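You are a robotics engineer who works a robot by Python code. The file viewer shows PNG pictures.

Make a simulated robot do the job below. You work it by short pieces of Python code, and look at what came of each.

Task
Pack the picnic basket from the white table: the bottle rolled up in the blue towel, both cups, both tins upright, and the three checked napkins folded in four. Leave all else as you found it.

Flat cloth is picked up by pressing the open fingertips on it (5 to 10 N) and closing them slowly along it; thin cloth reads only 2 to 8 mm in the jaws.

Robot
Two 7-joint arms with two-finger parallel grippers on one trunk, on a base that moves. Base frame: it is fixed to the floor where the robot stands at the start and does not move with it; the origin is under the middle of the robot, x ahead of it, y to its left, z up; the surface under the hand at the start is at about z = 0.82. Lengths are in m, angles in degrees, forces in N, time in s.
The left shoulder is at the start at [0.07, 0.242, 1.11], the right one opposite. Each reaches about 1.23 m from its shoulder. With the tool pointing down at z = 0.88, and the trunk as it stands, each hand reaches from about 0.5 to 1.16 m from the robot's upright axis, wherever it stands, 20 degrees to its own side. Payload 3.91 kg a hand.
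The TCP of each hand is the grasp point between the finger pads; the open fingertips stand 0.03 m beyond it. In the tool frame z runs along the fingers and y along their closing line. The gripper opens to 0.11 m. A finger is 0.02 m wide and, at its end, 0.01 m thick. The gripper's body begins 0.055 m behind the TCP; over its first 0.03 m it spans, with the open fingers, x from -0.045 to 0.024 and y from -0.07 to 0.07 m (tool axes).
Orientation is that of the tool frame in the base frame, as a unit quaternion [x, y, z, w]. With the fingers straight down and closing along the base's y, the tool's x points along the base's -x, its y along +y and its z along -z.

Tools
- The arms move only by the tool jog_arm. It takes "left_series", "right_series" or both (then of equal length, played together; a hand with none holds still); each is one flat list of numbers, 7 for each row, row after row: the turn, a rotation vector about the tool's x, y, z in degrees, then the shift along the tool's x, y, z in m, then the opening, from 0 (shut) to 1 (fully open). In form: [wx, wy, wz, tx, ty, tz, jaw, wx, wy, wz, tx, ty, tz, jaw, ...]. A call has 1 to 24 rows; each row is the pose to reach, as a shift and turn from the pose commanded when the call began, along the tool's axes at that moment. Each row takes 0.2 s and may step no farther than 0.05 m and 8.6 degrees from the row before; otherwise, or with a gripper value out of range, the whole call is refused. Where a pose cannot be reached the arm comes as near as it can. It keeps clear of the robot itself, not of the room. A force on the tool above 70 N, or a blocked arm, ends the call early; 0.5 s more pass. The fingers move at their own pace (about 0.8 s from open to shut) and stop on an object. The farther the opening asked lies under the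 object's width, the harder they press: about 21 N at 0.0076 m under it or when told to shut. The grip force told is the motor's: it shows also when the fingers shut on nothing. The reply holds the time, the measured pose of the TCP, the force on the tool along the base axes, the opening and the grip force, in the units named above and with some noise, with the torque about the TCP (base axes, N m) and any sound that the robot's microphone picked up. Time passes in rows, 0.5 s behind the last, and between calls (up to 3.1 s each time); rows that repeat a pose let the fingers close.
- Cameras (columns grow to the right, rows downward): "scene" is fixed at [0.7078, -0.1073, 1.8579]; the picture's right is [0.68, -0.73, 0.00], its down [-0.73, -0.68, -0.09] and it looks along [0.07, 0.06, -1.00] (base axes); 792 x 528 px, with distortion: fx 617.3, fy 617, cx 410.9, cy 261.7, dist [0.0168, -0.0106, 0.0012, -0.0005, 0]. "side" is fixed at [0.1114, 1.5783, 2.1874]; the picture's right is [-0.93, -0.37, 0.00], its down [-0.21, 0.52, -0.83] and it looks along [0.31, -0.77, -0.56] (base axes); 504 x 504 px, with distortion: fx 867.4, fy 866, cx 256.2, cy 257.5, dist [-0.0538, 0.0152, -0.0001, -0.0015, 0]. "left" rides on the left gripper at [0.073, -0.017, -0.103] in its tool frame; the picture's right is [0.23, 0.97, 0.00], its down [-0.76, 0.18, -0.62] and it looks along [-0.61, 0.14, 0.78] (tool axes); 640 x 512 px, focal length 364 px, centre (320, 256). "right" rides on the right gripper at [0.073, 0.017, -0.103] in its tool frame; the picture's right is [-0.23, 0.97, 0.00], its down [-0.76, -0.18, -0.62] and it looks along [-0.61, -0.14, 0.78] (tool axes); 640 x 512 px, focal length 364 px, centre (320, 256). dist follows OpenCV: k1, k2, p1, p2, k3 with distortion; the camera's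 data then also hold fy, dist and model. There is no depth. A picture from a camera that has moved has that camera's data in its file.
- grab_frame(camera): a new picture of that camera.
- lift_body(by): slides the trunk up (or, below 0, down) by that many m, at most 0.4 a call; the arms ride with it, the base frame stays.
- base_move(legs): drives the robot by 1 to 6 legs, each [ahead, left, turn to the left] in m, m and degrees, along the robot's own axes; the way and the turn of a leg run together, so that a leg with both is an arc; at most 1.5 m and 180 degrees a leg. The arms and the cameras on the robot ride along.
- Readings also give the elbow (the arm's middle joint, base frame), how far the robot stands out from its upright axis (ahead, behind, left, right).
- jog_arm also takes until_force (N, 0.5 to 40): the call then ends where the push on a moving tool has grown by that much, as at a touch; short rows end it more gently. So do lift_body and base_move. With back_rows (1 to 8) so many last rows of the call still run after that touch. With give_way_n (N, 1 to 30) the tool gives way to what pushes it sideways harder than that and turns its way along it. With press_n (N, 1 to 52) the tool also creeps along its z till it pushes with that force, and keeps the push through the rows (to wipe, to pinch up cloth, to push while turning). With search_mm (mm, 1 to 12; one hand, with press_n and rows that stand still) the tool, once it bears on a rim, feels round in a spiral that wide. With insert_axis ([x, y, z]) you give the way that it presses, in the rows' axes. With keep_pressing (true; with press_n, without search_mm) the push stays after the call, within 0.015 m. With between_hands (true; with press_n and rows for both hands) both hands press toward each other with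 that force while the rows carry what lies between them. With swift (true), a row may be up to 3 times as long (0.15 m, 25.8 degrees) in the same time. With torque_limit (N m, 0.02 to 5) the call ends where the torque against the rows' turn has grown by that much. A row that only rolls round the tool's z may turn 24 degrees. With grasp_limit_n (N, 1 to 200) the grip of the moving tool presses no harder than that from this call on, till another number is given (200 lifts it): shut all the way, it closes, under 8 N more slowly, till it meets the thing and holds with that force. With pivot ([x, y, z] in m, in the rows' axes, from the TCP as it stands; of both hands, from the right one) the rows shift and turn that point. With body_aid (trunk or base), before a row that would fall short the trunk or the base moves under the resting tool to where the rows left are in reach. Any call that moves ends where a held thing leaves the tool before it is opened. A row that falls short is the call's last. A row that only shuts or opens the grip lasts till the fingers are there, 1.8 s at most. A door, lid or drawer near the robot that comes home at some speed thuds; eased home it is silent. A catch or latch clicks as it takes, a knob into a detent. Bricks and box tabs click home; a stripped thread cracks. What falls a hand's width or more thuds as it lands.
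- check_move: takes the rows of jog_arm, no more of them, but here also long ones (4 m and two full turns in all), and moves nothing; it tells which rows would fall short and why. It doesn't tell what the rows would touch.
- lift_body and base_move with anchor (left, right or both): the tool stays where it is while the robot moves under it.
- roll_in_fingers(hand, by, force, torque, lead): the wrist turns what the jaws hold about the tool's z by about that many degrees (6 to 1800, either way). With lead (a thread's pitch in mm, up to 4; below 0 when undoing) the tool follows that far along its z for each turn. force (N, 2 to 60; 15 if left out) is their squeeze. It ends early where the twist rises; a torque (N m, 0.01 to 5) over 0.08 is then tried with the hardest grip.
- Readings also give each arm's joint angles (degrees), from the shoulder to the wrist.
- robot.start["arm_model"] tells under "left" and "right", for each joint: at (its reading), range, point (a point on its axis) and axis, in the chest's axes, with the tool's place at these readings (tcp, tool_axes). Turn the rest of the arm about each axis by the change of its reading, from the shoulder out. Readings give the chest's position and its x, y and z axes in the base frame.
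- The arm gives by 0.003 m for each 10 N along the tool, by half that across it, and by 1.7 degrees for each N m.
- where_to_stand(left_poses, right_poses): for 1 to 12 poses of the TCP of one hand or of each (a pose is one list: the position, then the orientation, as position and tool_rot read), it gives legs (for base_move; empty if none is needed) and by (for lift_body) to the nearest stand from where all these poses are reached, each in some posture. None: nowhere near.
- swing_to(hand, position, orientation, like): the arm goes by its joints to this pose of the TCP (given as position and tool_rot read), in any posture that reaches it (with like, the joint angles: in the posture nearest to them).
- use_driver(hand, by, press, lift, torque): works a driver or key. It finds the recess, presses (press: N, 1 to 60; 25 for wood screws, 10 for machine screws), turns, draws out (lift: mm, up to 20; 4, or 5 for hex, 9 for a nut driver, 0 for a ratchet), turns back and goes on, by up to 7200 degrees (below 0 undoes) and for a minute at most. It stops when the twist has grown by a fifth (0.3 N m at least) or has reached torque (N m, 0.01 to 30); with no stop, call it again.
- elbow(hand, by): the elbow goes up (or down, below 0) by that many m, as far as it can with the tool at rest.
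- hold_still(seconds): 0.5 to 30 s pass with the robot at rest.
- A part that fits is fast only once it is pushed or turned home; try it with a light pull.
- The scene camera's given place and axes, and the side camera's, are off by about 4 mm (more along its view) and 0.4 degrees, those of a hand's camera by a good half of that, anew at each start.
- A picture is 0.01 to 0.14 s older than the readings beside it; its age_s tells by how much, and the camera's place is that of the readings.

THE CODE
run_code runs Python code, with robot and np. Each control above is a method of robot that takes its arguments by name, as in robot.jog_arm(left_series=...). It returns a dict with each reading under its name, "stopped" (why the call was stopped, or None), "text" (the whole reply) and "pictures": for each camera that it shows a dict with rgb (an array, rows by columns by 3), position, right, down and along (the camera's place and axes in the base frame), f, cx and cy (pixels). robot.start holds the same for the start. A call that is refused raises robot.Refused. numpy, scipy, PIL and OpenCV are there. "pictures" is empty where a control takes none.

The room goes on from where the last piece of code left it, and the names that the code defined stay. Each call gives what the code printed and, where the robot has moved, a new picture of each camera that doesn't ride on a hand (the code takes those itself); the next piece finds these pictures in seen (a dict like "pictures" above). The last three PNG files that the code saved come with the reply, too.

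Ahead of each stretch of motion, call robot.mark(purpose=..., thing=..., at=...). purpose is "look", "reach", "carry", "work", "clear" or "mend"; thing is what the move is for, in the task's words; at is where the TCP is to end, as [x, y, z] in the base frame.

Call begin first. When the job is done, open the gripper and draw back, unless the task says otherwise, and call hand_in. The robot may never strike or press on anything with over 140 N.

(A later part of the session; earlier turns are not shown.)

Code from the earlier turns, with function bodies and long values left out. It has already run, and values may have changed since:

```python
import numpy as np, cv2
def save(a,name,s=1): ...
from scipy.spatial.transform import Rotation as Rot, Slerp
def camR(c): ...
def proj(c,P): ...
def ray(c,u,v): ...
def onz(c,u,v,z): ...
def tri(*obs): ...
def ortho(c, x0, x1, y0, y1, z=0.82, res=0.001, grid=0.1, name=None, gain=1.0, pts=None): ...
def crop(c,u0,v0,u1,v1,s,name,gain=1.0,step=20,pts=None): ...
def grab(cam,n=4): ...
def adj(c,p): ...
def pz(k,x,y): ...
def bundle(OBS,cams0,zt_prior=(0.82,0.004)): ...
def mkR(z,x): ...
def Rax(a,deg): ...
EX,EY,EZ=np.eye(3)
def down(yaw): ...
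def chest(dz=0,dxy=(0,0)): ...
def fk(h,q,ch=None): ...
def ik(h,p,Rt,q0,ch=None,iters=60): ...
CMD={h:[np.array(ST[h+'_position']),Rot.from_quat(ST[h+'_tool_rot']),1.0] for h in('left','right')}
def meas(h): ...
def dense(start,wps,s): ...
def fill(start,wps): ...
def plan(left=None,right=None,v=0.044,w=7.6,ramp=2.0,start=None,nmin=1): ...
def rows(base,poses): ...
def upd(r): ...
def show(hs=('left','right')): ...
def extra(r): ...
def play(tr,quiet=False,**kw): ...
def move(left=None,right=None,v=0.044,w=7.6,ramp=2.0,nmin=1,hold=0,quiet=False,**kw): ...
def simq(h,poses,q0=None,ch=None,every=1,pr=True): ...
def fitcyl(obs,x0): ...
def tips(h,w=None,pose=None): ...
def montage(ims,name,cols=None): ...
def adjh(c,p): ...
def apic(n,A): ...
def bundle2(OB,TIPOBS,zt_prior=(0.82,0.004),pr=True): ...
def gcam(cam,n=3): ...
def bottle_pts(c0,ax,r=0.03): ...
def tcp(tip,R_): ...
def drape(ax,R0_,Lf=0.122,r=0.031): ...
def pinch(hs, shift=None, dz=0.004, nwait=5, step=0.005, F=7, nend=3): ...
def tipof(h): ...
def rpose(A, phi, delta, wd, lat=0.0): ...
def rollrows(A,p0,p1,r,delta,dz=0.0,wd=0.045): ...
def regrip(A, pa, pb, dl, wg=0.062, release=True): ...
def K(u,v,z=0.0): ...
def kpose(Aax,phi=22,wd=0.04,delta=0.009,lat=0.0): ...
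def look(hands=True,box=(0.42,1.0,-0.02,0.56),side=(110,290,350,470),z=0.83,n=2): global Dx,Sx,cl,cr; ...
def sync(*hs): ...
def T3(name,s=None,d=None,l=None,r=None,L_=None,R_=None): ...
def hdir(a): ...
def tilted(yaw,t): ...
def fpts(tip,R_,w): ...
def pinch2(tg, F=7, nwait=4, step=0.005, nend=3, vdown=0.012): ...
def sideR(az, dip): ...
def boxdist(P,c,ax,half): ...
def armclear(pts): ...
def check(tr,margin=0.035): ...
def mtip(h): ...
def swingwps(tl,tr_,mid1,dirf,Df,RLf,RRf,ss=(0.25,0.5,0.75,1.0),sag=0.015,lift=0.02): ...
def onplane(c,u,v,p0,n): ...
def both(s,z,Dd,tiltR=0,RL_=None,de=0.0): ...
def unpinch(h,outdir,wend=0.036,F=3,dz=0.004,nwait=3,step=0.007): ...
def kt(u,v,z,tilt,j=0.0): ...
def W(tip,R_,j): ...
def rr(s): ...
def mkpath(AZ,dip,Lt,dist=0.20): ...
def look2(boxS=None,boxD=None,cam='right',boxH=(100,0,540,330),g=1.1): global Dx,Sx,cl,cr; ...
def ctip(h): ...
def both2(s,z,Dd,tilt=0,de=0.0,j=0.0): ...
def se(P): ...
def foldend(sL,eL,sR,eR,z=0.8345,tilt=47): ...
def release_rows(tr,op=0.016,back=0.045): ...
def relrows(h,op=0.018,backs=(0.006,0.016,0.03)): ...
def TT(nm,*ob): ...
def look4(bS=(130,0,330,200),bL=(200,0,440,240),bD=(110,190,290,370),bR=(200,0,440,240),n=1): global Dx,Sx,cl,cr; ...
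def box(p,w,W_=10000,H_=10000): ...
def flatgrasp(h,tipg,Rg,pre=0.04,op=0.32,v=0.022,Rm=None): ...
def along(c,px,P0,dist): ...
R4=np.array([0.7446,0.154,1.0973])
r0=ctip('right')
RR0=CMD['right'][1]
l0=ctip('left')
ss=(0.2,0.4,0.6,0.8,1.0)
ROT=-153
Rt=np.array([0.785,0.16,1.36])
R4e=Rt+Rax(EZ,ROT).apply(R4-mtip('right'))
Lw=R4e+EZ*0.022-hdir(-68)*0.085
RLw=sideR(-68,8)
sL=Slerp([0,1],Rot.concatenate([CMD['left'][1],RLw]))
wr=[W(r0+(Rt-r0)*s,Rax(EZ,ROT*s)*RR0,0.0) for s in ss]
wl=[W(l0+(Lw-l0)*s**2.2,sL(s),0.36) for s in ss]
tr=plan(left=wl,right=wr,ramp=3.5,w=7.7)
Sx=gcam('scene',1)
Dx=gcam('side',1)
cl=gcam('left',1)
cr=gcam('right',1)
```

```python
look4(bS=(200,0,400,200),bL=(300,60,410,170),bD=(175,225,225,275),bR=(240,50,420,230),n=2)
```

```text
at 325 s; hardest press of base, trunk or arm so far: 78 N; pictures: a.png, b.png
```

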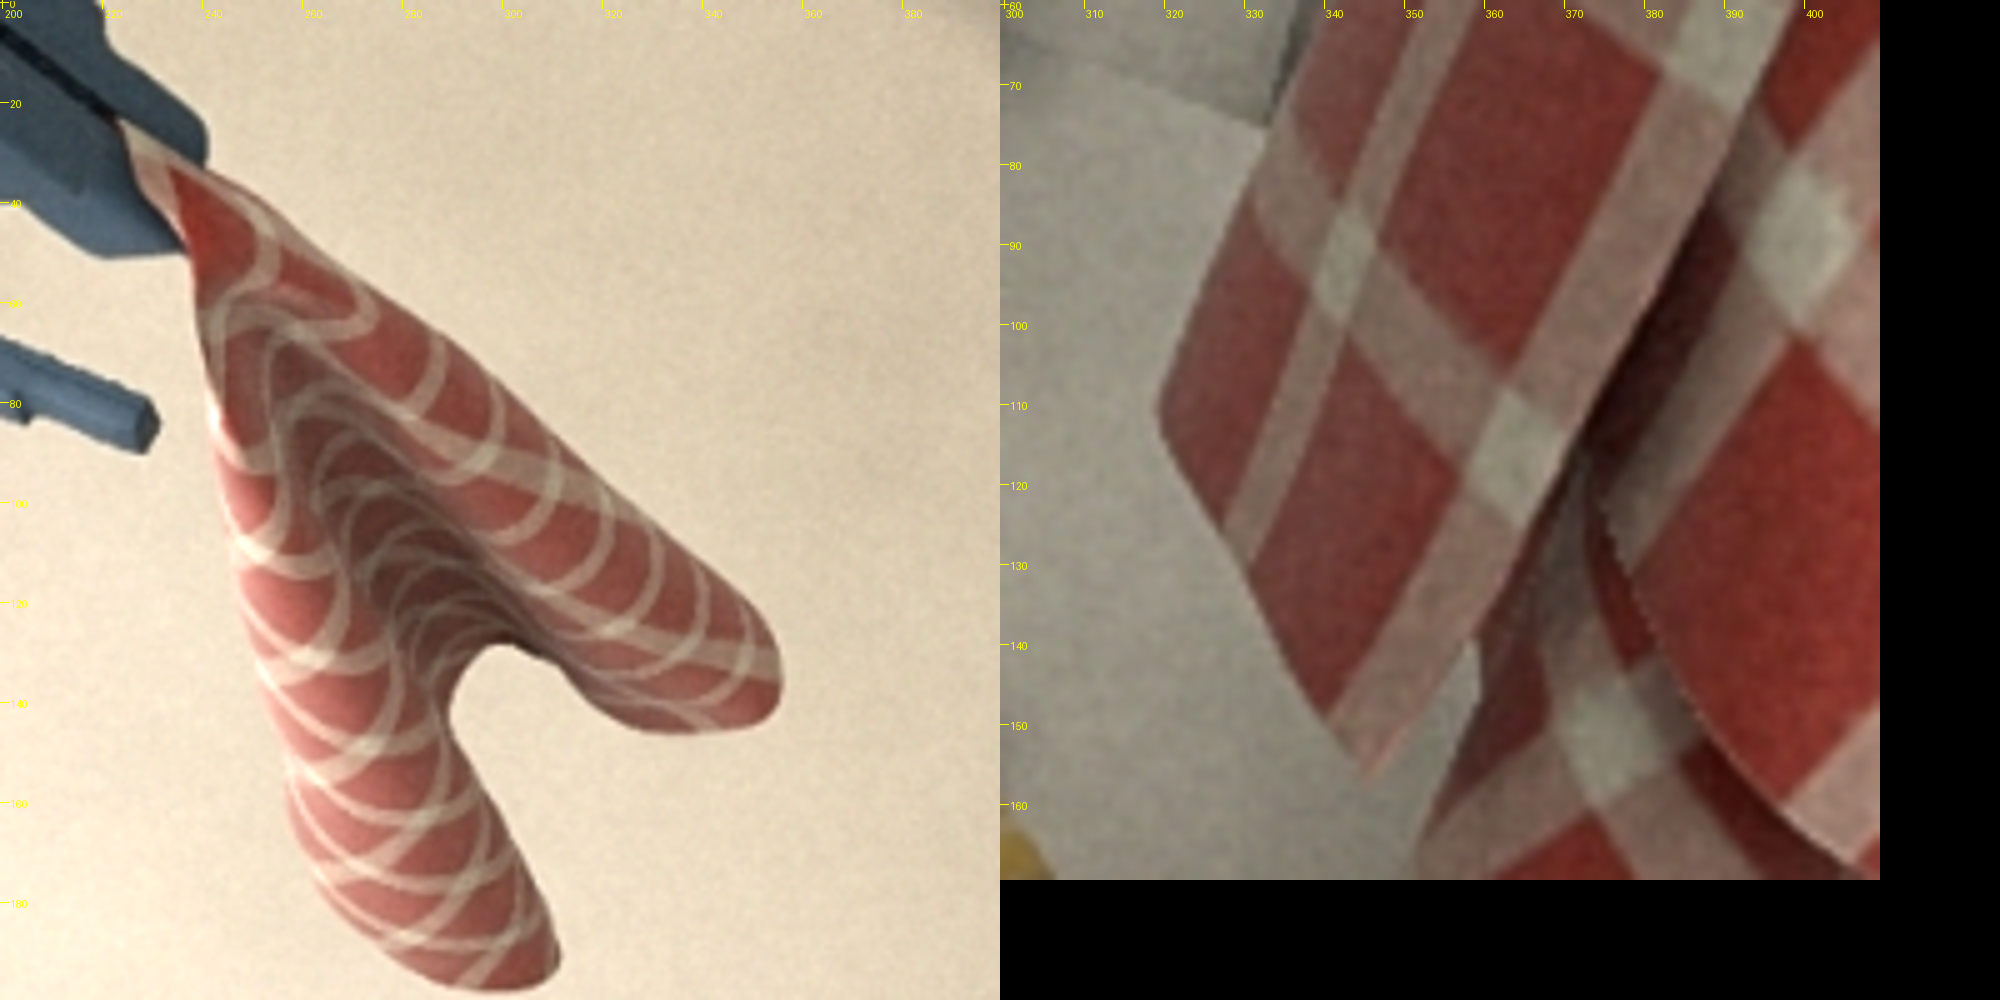

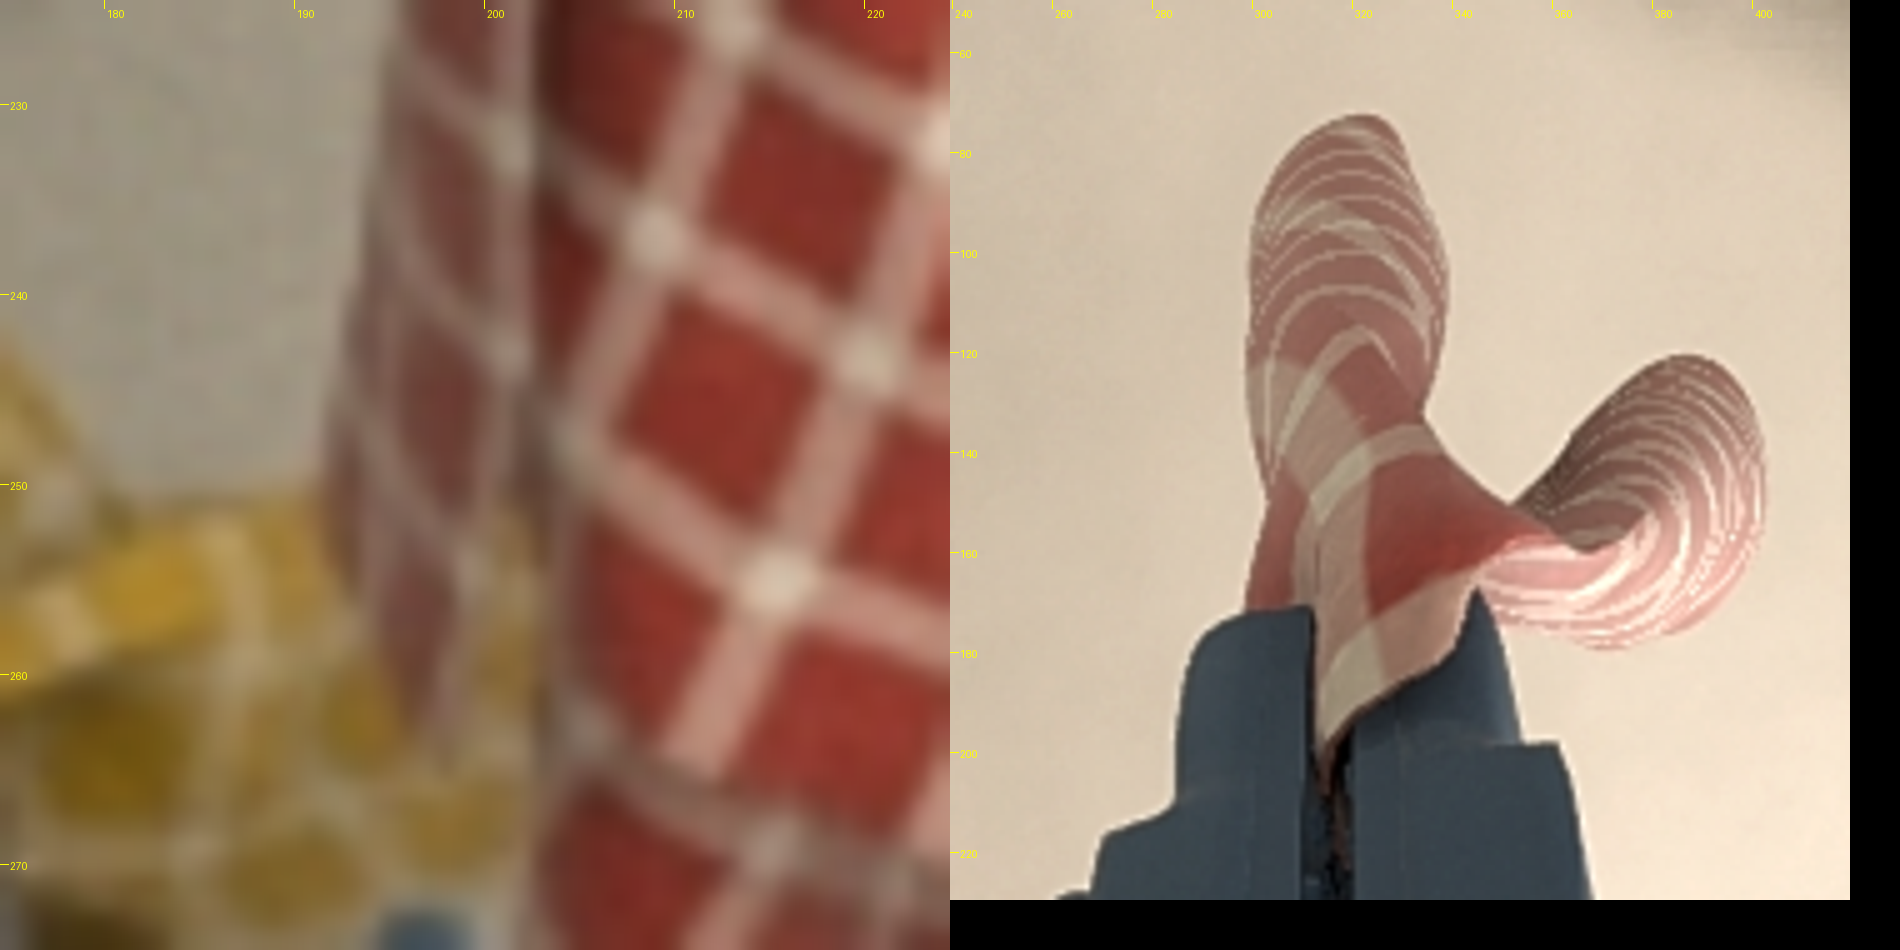

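```python
tr_=mtip('right'); print(tr_)
T3('R2',d=(197.5,265),l=(345.5,156.5))
for L_ in(0.258,0.263,0.268):
    P=along(cl,(345.5,156.5),tr_,L_)[1]; P1=along(cl,(368,120),tr_,L_-0.0258)[1]; P2=along(cl,(393,67),tr_,L_-0.055)[1]; P3=along(cl,(418,8),tr_,L_-0.084)[1]
    print(L_,P,P1,P2,P3,np.linalg.norm(P-P1).round(4),np.linalg.norm(P2-P1).round(4),np.linalg.norm(P3-P2).round(4),proj(Dx,P),proj(Dx,P1),proj(Dx,P2))
    print('   b1',along(cl,(329,128),P,0.033),' in',along(cl,(342.5,92),P1,0.033))
```

```text
[0.7835 0.1598 1.3622]
R2 [0.8055 0.1823 1.1036] [[0.0, 0.0], [-0.0, -0.2]]
0.258 [0.8044 0.1874 1.1065] [0.7987 0.1876 1.1321] [0.7949 0.1913 1.1619] [0.7933 0.1905 1.1865] 0.0263 0.0303 0.0246 [196.9597 265.2879] [198.8929 256.1859] [199.2743 245.9426]
   b1 [array([0.8126, 0.209 , 1.1301]), array([0.8256, 0.1621, 1.1057])]  in [array([0.8098, 0.2125, 1.1507]), array([0.8225, 0.1648, 1.1314])]
0.263 [0.8064 0.1776 1.1008] [0.801  0.1741 1.126 ] [0.7986 0.1676 1.1549] [0.7951 0.1788 1.1846] 0.0261 0.0296 0.0319 [198.1262 264.8634] [200.6383 255.0214] [202.4532 242.6907]
   b1 [array([0.8155, 0.1985, 1.1246]), array([0.8282, 0.1528, 1.1009])]  in [array([0.8136, 0.1981, 1.1449]), array([0.8258, 0.1523, 1.1263])]
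0.268 [0.8082 0.1685 1.0955] [0.803  0.1624 1.1208] [0.8011 0.1515 1.1501] [0.7997 0.1473 1.1793] 0.0266 0.0313 0.0296 [199.1964 264.474 ] [202.1284 254.0272] [204.5656 240.5299]
   b1 [array([0.8182, 0.1887, 1.1195]), array([0.8306, 0.1443, 1.0964])]  in [array([0.817 , 0.1855, 1.1398]), array([0.8287, 0.1416, 1.122 ])]
at 325 s; hardest press of base, trunk or arm so far: 78 N; pictures: none, as the robot has not moved
```

```python
clA=cl
Rg=sideR(-58,3); tipg=np.array([0.8195,0.158,1.113])
tr=plan(left=[W(tipg-hdir(-58)*0.045+EZ*0.002,Rg,0.32)],v=0.024)
check(tr)
robot.mark(purpose='reach',thing='red checked napkin',at=list(map(float,tcp(tipg,Rg))))
r=play(tr)
cl=gcam('left',1); Sx=gcam('scene',1)
crop(cl,220,20,460,260,4,None,1.6,step=10).save('a.png'); print(proj(cl,np.array([0.8064,0.1776,1.1008])))
```

```text
5 rows; every row is in reach  [left: clear 0.137 from tray at row 4, lowest elbow 1.14, end q[ 99.  66. -98. 115.  -7.  10. -81.]]
t=326.3 rows=5 stopped=None :: left joints allow a turn about the tool's z of: [140.0, -320.0] | hardest press of base, trunk or arm so far: 78 N | stops so far: 1
 left: p[0.7794 0.2231 1.1146] dcmd[-0.3778  1.5313 -1.9701]mm dR0.3 F[0.3, 0.9, -0.4] T[-0.03, -0.03, -0.1] w0.0367 g0.1 q[100.7, 67.2, -99.7, 116.0, -6.0, 9.9, -81.3] el[0.31, 0.727, 1.146]
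[312.1074 190.1405]
at 326 s; hardest press of base, trunk or arm so far: 78 N; pictures: scene, side, a.png
```

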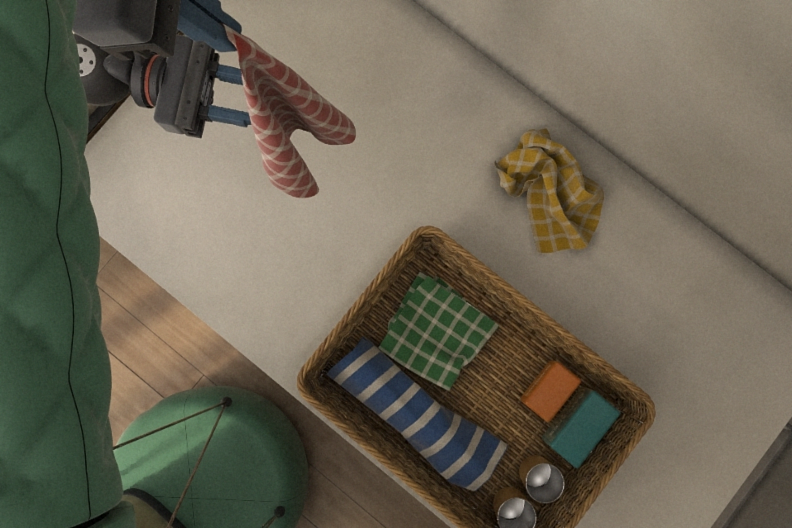

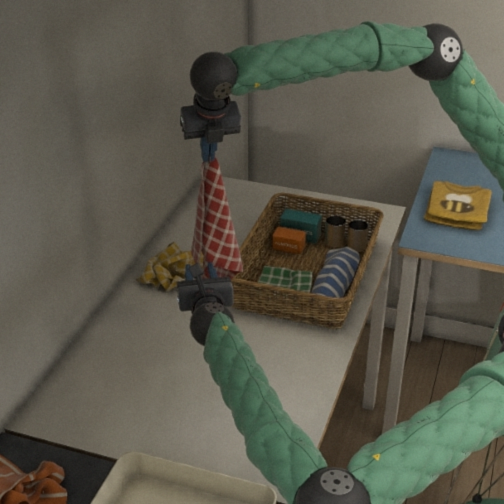

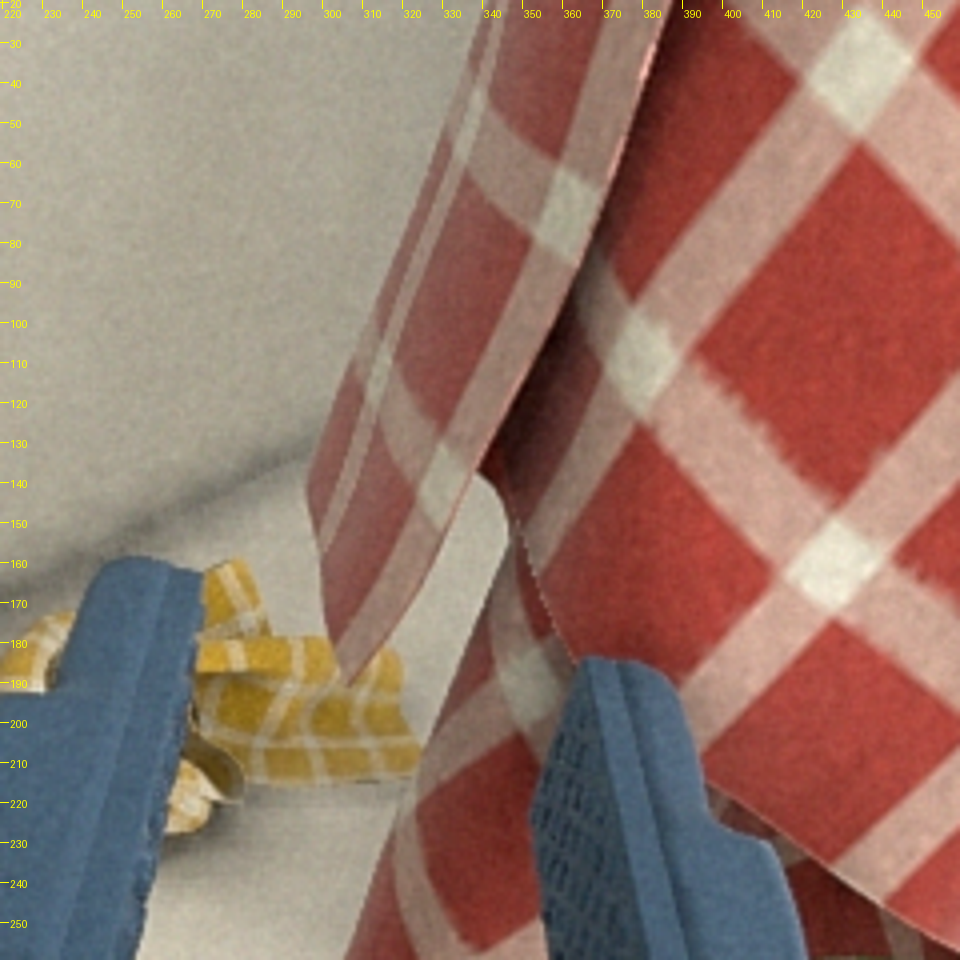

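```python
R2=TT('R2',(clA,345.5,156.5),(cl,307,191))
P1=TT('P1',(clA,368,120),(cl,334,146))
B1=TT('B1',(clA,329,128),(cl,299.8,156))
TT('in',(clA,342.5,92),(cl,314,114))
TT('nb cross',(clA,399.5,90),(cl,380,111))
TT('nb cross2',(clA,435,127),(cl,428,161))
TT('nb bot',(clA,377,126),(cl,352,158))
print(mtip('left'))
```

```text
R2 [0.8045 0.1866 1.1056] [[-0.1, 0.7], [0.2, -0.9]]
P1 [0.7998 0.181  1.1286] [[-0.3, 0.9], [0.4, -1.2]]
B1 [0.8256 0.1623 1.1056] [[-0.1, 0.3], [0.1, -0.4]]
in [0.8238 0.1602 1.1288] [[-0.4, 1.2], [0.5, -1.5]]
nb cross [0.7916 0.1623 1.1432] [[-0.4, 0.7], [0.5, -0.9]]
nb cross2 [0.7647 0.1572 1.1302] [[-0.1, 0.2], [0.1, -0.2]]
nb bot [0.7959 0.1665 1.1205] [[-0.4, 1.4], [0.5, -1.7]]
[0.7952 0.1977 1.1129]
at 326 s; hardest press of base, trunk or arm so far: 78 N; pictures: none, as the robot has not moved
```

```python
Rg=sideR(-56,3); ax=Rg.apply([0,0,1])
cand=[Rax(ax,a)*Rg for a in(12,-12)]; Rg=min(cand,key=lambda R_:R_.apply([1,0,0])@hdir(34)); print(Rg.apply([1,0,0]))
tipg=np.array([0.8168,0.1655,1.1175])
tr=flatgrasp('left',tipg,Rg,pre=0.026,op=0.215,v=0.016)
check(tr); simq('left',tr['left'],every=2)
r=play(tr)
cl=gcam('left',1); crop(cl,220,20,460,260,4,None,1.6,step=10).save('a.png')
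```

```text
[-0.1437 -0.1587  0.9768]
8 rows; every row is in reach  [left: clear 0.139 from tray at row 0, lowest elbow 1.14, end q[ 99.  62. -98. 114. -11.   5. -88.]]
0 [0.781 0.22  1.118] e0.0000 [ 99.  66. -99. 115.  -6.  10. -83.] el [0.32 0.73 1.14] wr [0.68 0.38 1.13]
2 [0.792 0.201 1.122] e0.0000 [100.  64. -99. 114. -11.   6. -87.] el [0.34 0.72 1.14] wr [0.69 0.36 1.13]
4 [0.8   0.189 1.121] e0.0000 [ 99.  62. -98. 114. -11.   5. -88.] el [0.35 0.71 1.14] wr [0.69 0.35 1.13]
6 [0.8   0.189 1.121] e0.0000 [ 99.  62. -98. 114. -11.   5. -88.] el [0.35 0.71 1.14] wr [0.69 0.35 1.13]
7 [0.8   0.189 1.121] e0.0000 [ 99.  62. -98. 114. -11.   5. -88.] el [0.35 0.71 1.14] wr [0.69 0.35 1.13]
t=328.6 rows=8 stopped=None :: left joints allow a turn about the tool's z of: [140.0, -340.0] | hardest press of base, trunk or arm so far: 78 N | stops so far: 1
 left: p[0.7998 0.19   1.1187] dcmd[-0.625   1.1942 -2.3402]mm dR0.2 F[0.0, 1.1, -0.2] T[-0.01, -0.02, -0.09] w0.0019 g21.1 q[100.0, 63.2, -98.7, 115.1, -11.8, 4.6, -87.0] el[0.343, 0.709, 1.149]
at 329 s; hardest press of base, trunk or arm so far: 78 N; pictures: scene, side, a.png
```

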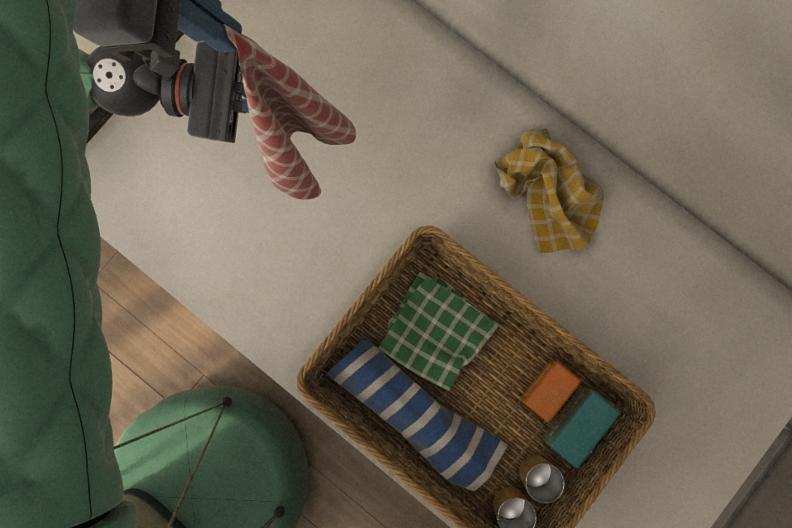

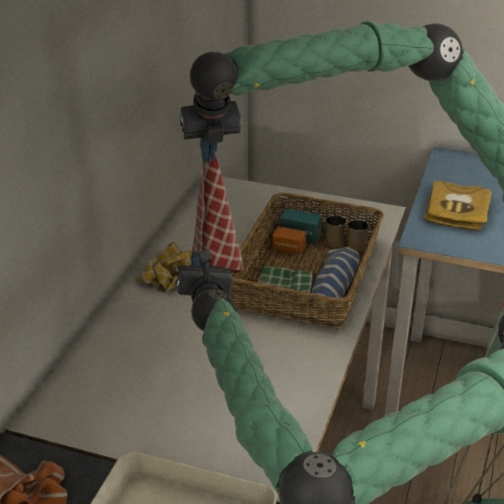

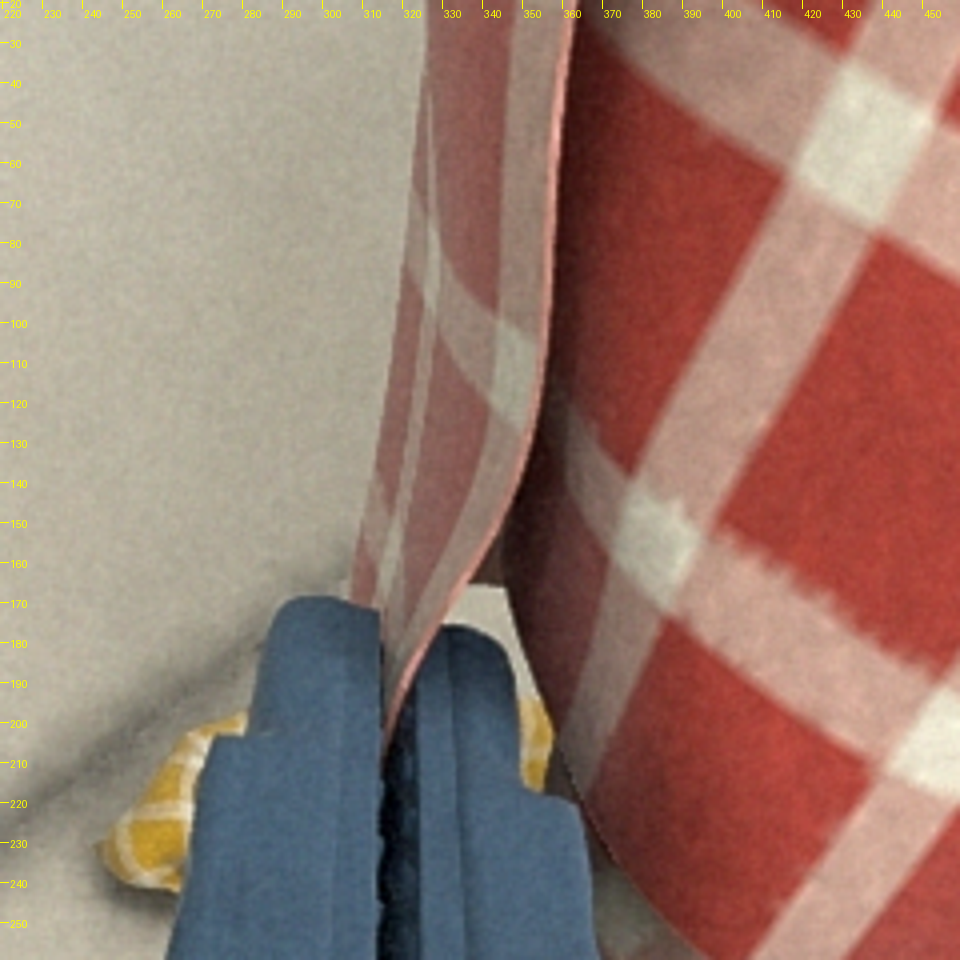

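```python
l0=ctip('left'); r0=ctip('right')
Lt=np.array([0.765,0.295,1.35]); RLh=sideR(-80,98)  if False else Rax(hdir(10),18)*sideR(-80,80)
print(RLh.apply([0,0,1]),RLh.apply([1,0,0]))
RRu=sideR(100,14)*Rax(EZ,180)      # level, camera underneath
sL=Slerp([0,1],Rot.concatenate([CMD['left'][1],RLh])); sR=Slerp([0,1],Rot.concatenate([CMD['right'][1],RRu]))
print(np.degrees((RLh*CMD['left'][1].inv()).magnitude()),np.degrees((RRu*CMD['right'][1].inv()).magnitude()))
Rrel=Lt-hdir(100)*0.125-EZ*0.205
wl=[W((0.797,0.235,1.13),sL(0.2),0.0),W((0.777,0.305,1.18),sL(0.45),0.0),W((0.768,0.33,1.25),sL(0.7),0.0),W((0.765,0.315,1.315),sL(0.9),0.0),W(Lt,RLh,0.0)]
wr=[W((0.795,0.125,1.335),sR(0.2),0.0),W((0.805,0.10,1.295),sR(0.45),0.0),W((0.808,0.095,1.24),sR(0.7),0.0),W((0.80,0.12,1.185),sR(0.9),0.0),W(Rrel,RRu,0.0)]
for a,b in zip(wl,wr): print(np.linalg.norm(a[0]+a[1].apply([0,0,.03])-b[0]-b[1].apply([0,0,.03])).round(3),end=' ')
tr=plan(left=wl,right=wr,v=0.034,w=7.2,ramp=3)
check(tr); qL=simq('left',tr['left'],every=3); qR=simq('right',tr['right'],every=3)
```

```text
[-0.0242  0.1371 -0.9903] [ 0.172  -0.9752 -0.1392]
95.25058516204054 98.81988155385275
0.233 0.237 0.239 0.237 0.24 18 rows; every row is in reach  [left: clear 0.151 from tray at row 0, lowest elbow 1.15, end q[ 154.   26. -144.   81.  -42.   95.  -53.]] [right: clear 0.158 from table at row 17, lowest elbow 1.23, end q[ 105.   28. -101.   91.   -4.   40.  100.]]
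0 [0.799 0.193 1.122] e0.0000 [ 102.   63. -101.  114.  -12.    6.  -86.] el [0.35 0.71 1.15] wr [0.69 0.35 1.14]
3 [0.784 0.251 1.138] e0.0000 [ 133.   61. -133.  112.  -18.   17.  -73.] el [0.3  0.71 1.28] wr [0.69 0.4  1.2 ]
6 [0.768 0.312 1.183] e0.0001 [ 146.   58. -140.  107.  -37.   39.  -53.] el [0.26 0.7  1.34] wr [0.69 0.44 1.3 ]
9 [0.763 0.335 1.244] e0.0000 [ 153.   50. -143.  100.  -40.   59.  -50.] el [0.27 0.65 1.42] wr [0.71 0.42 1.41]
12 [0.762 0.331 1.312] e0.0000 [ 154.   39. -144.   91.  -41.   78.  -51.] el [0.29 0.57 1.48] wr [0.74 0.36 1.5 ]
15 [0.765 0.298 1.371] e0.0000 [ 154.   28. -144.   82.  -42.   93.  -53.] el [0.31 0.48 1.53] wr [0.77 0.28 1.56]
17 [0.766 0.291 1.38 ] e0.0000 [ 154.   26. -144.   81.  -42.   95.  -53.] el [0.32 0.47 1.53] wr [0.77 0.26 1.57]
0 [0.78  0.165 1.387] e0.0000 [ 144.   -6. -126.   62.  -44.   94.  102.] el [ 0.4  -0.15  1.53] wr [0.74 0.21 1.57]
3 [0.791 0.129 1.368] e0.0000 [ 141.    2. -123.   66.  -37.   89.  105.] el [ 0.43 -0.23  1.51] wr [0.78 0.13 1.56]
6 [0.805 0.095 1.335] e0.0000 [ 136.   12. -119.   71.  -29.   80.  109.] el [ 0.46 -0.31  1.48] wr [0.81 0.04 1.52]
9 [0.812 0.077 1.289] e0.0000 [ 129.   20. -115.   77.  -21.   69.  110.] el [ 0.49 -0.39  1.42] wr [ 0.84 -0.04  1.44]
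12 [0.811 0.079 1.23 ] e0.0000 [ 119.   27. -110.   84.  -12.   56.  107.] el [ 0.51 -0.45  1.34] wr [ 0.84 -0.08  1.33]
15 [0.796 0.126 1.164] e0.0000 [ 107.   29. -102.   90.   -5.   42.  101.] el [ 0.54 -0.46  1.24] wr [ 0.83 -0.05  1.22]
17 [0.792 0.143 1.152] e0.0000 [ 105.   28. -101.   91.   -4.   40.  100.] el [ 0.55 -0.46  1.23] wr [ 0.82 -0.04  1.2 ]
at 330 s; hardest press of base, trunk or arm so far: 78 N; pictures: scene, side
```

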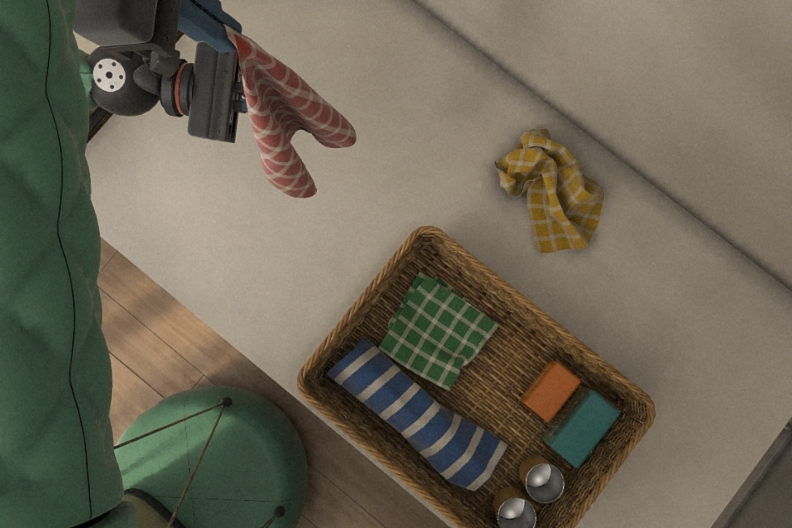

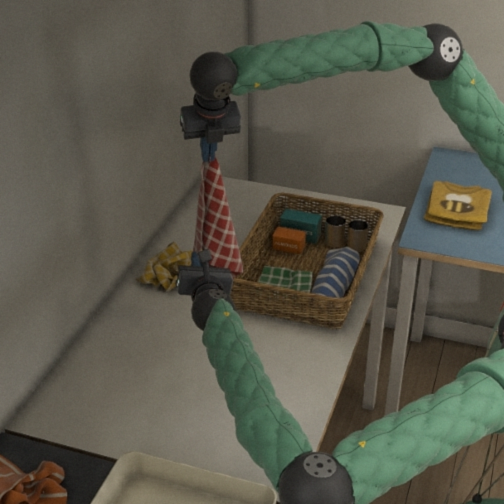

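```python
robot.mark(purpose='work',thing='red checked napkin',at=list(map(float,tr['left'][-1][0])))
r=play(tr)
look4(bS=(140,0,360,220),bL=(200,0,440,240),bD=(120,170,290,340),bR=(160,0,480,320))
```

```text
t=334.4 rows=18 stopped=None :: left joints allow a turn about the tool's z of: [130.0, -220.0] | right joints allow a turn about the tool's z of: [110.0, -310.0] | hardest press of base, trunk or arm so far: 78 N | stops so far: 1
 left: p[0.7658 0.2907 1.3773] dcmd[ 0.075  -0.1882 -2.408 ]mm dR0.2 F[0.2, -0.2, -2.6] T[-0.03, 0.0, 0.03] w0.0019 g20.7 q[145.2, 35.9, -124.1, 83.1, -55.0, 104.6, -44.2] el[0.347, 0.535, 1.471]
 right: p[0.7903 0.1437 1.1541] dcmd[-1.4607  0.4676  1.8423]mm dR0.3 F[0.0, 2.1, 2.5] T[0.05, -0.06, -0.03] w0.0019 g21.4 q[105.1, 28.1, -100.3, 92.3, -4.9, 38.3, 101.5] el[0.549, -0.465, 1.23]
at 335 s; hardest press of base, trunk or arm so far: 78 N; pictures: scene, side, a.png, b.png
```

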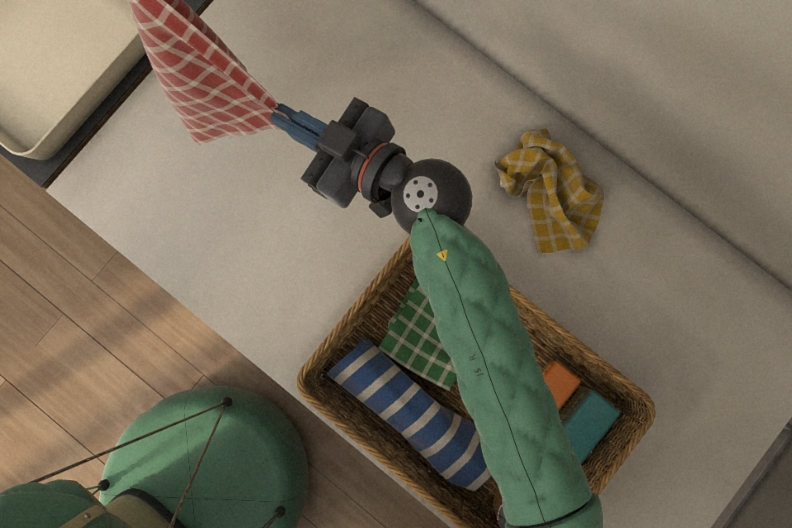

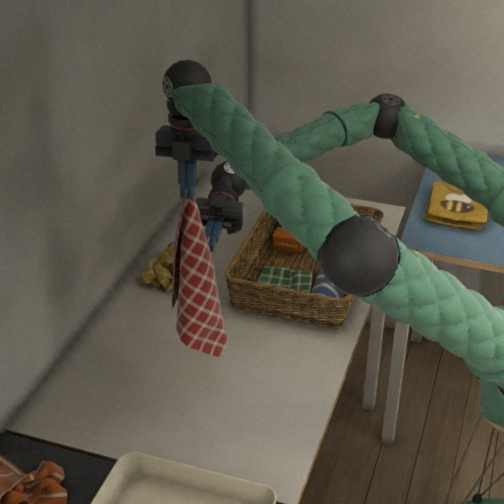

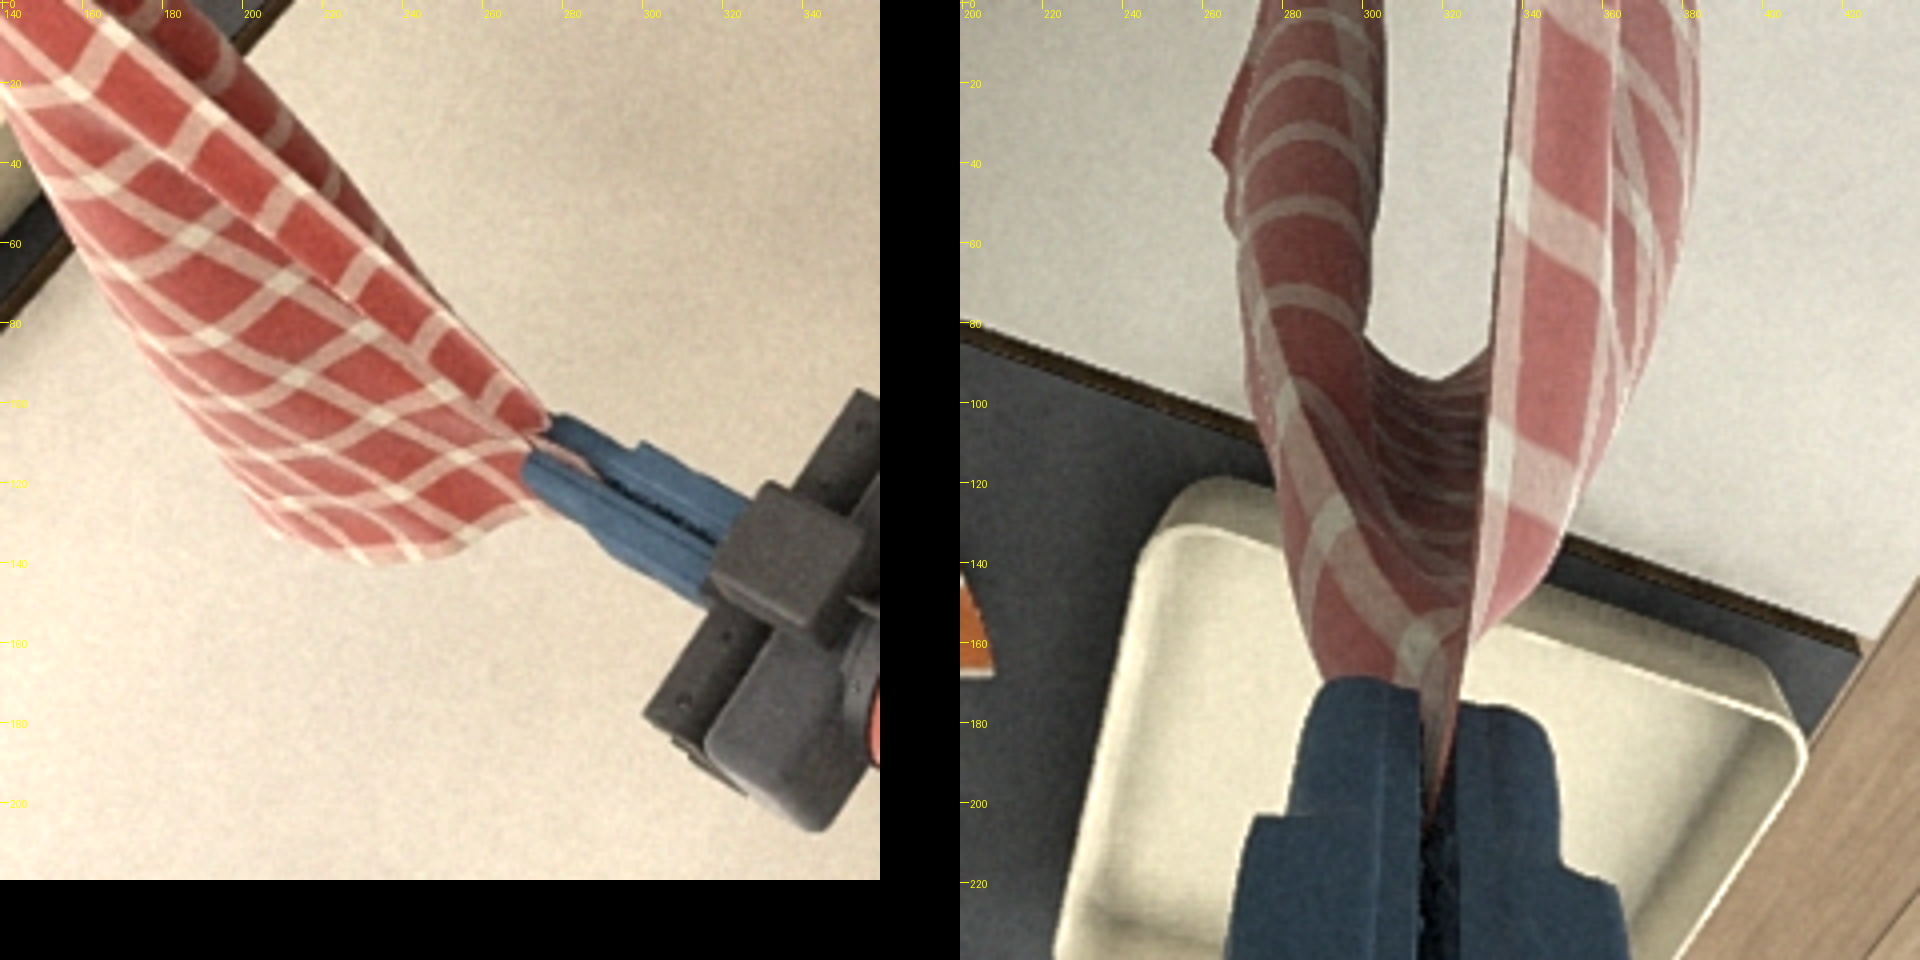

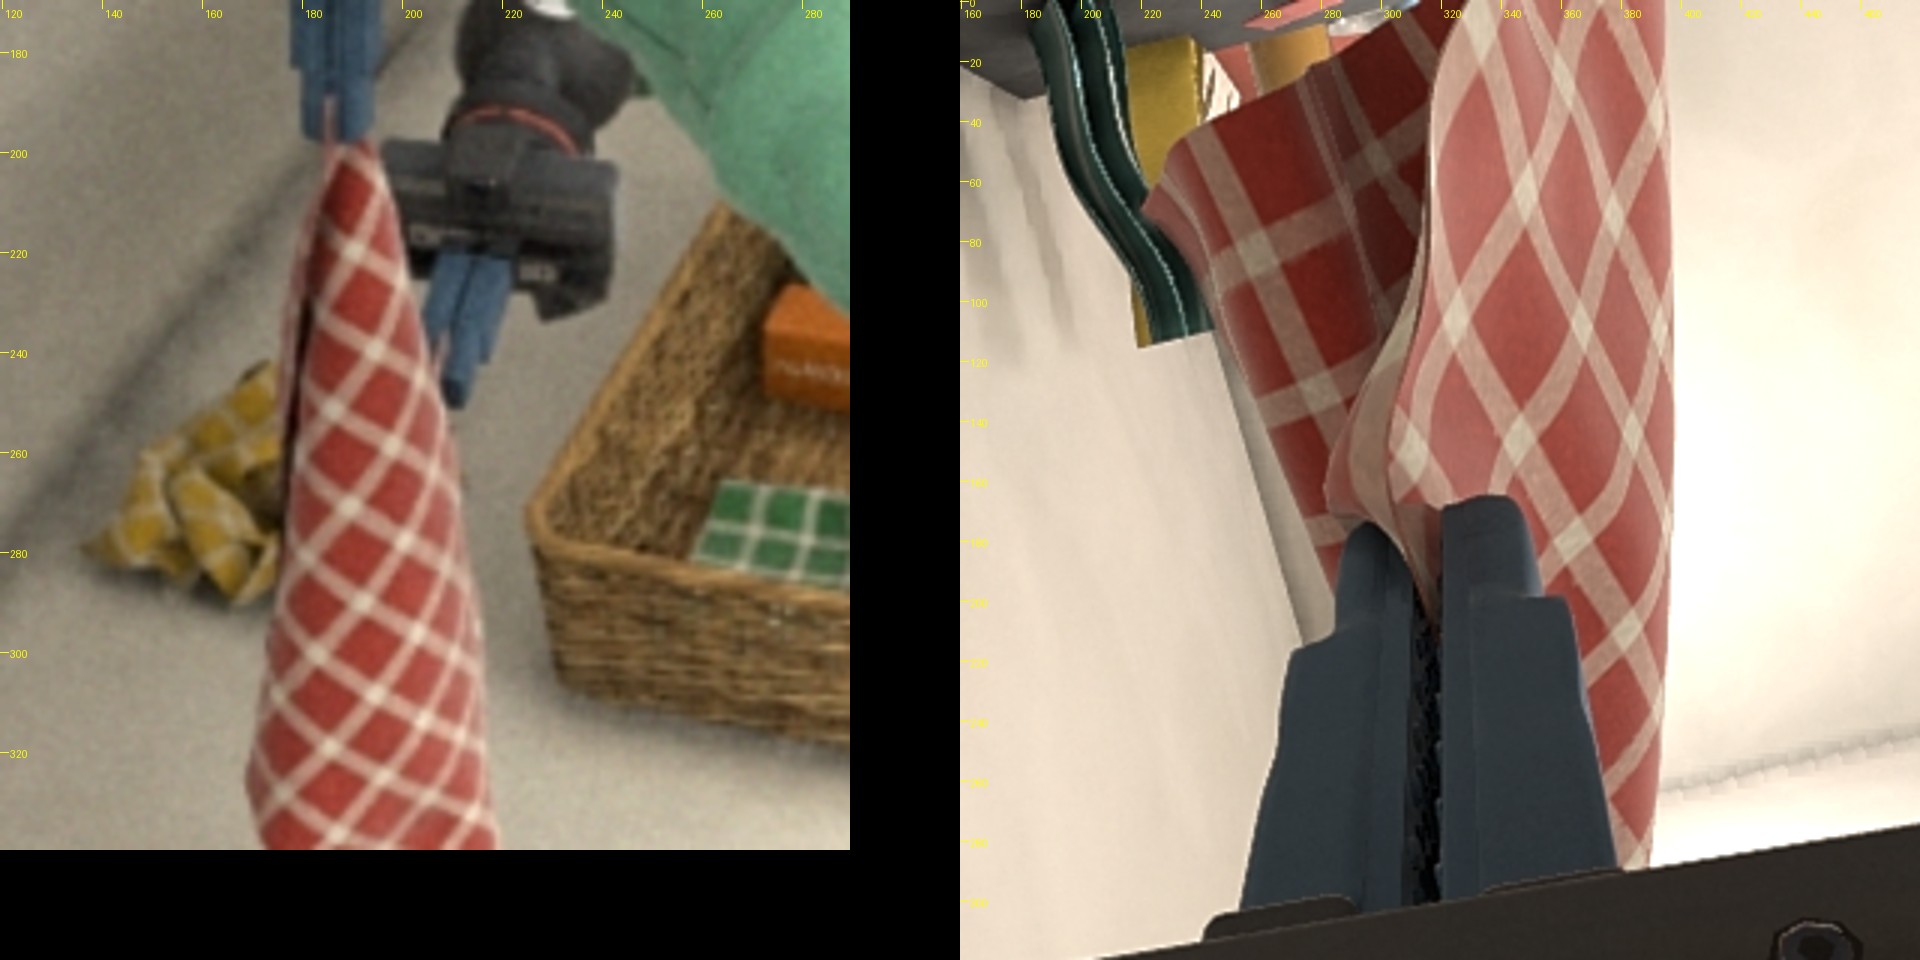

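```python
l0=ctip('left'); r0=ctip('right'); RL0=CMD['left'][1]
RL1=Rax(EZ,85)*sideR(-80,88); sL=Slerp([0,1],Rot.concatenate([RL0,RL1]))
Lt=np.array([0.775,0.275,1.35]); r1=Lt-hdir(92)*0.068-EZ*0.203
RR1=sideR(96,4)*Rax(EZ,180); sR=Slerp([0,1],Rot.concatenate([CMD['right'][1],RR1]))
wl=[W(l0+(Lt-l0)*s,sL(s),0.0) for s in(0.33,0.66,1)]
wr=[W(r0+(r1-r0)*s+EZ*0.006*np.sin(np.pi*s),sR(s),0.0) for s in(0.33,0.66,1)]
for a,b in zip(wl,wr): print(np.linalg.norm(a[0]+a[1].apply([0,0,.03])-b[0]-b[1].apply([0,0,.03])).round(3),end=' ')
tr=plan(left=wl,right=wr,v=0.03,w=7.6,ramp=2.5)
check(tr)
r=play(tr)
look4(bS=(140,0,360,220),bL=(200,0,440,240),bD=(120,180,290,350),bR=(160,0,480,320))
```

```text
0.226 0.217 0.214 14 rows; every row is in reach  [left: clear 0.157 from table at row 0, lowest elbow 1.47, end q[ 152.   31. -138.   82.  -42.   92.   35.]] [right: clear 0.146 from basket at row 13, lowest elbow 1.16, end q[ 97.  27. -93.  94.  -1.  30.  96.]]
t=341.5 rows=14 stopped=None :: left joints allow a turn about the tool's z of: [220.0, -140.0] | right joints allow a turn about the tool's z of: [120.0, -310.0] | hardest press of base, trunk or arm so far: 78 N | stops so far: 1
 left: p[0.7736 0.275  1.3788] dcmd[-0.357   0.0913 -1.1817]mm dR0.3 F[0.2, 0.7, -1.0] T[-0.07, 0.04, -0.02] w0.0019 g21.0 q[146.5, 36.0, -125.8, 83.1, -49.9, 97.3, 40.6] el[0.339, 0.536, 1.476]
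 right: p[0.7791 0.1777 1.1505] dcmd[-1.4014  0.4216  1.4073]mm dR0.5 F[0.2, 1.9, 1.0] T[-0.02, -0.09, -0.03] w0.0019 g20.9 q[97.1, 27.5, -92.8, 95.2, -1.2, 29.0, 96.0] el[0.563, -0.46, 1.168]
at 342 s; hardest press of base, trunk or arm so far: 78 N; pictures: scene, side, a.png, b.png
```

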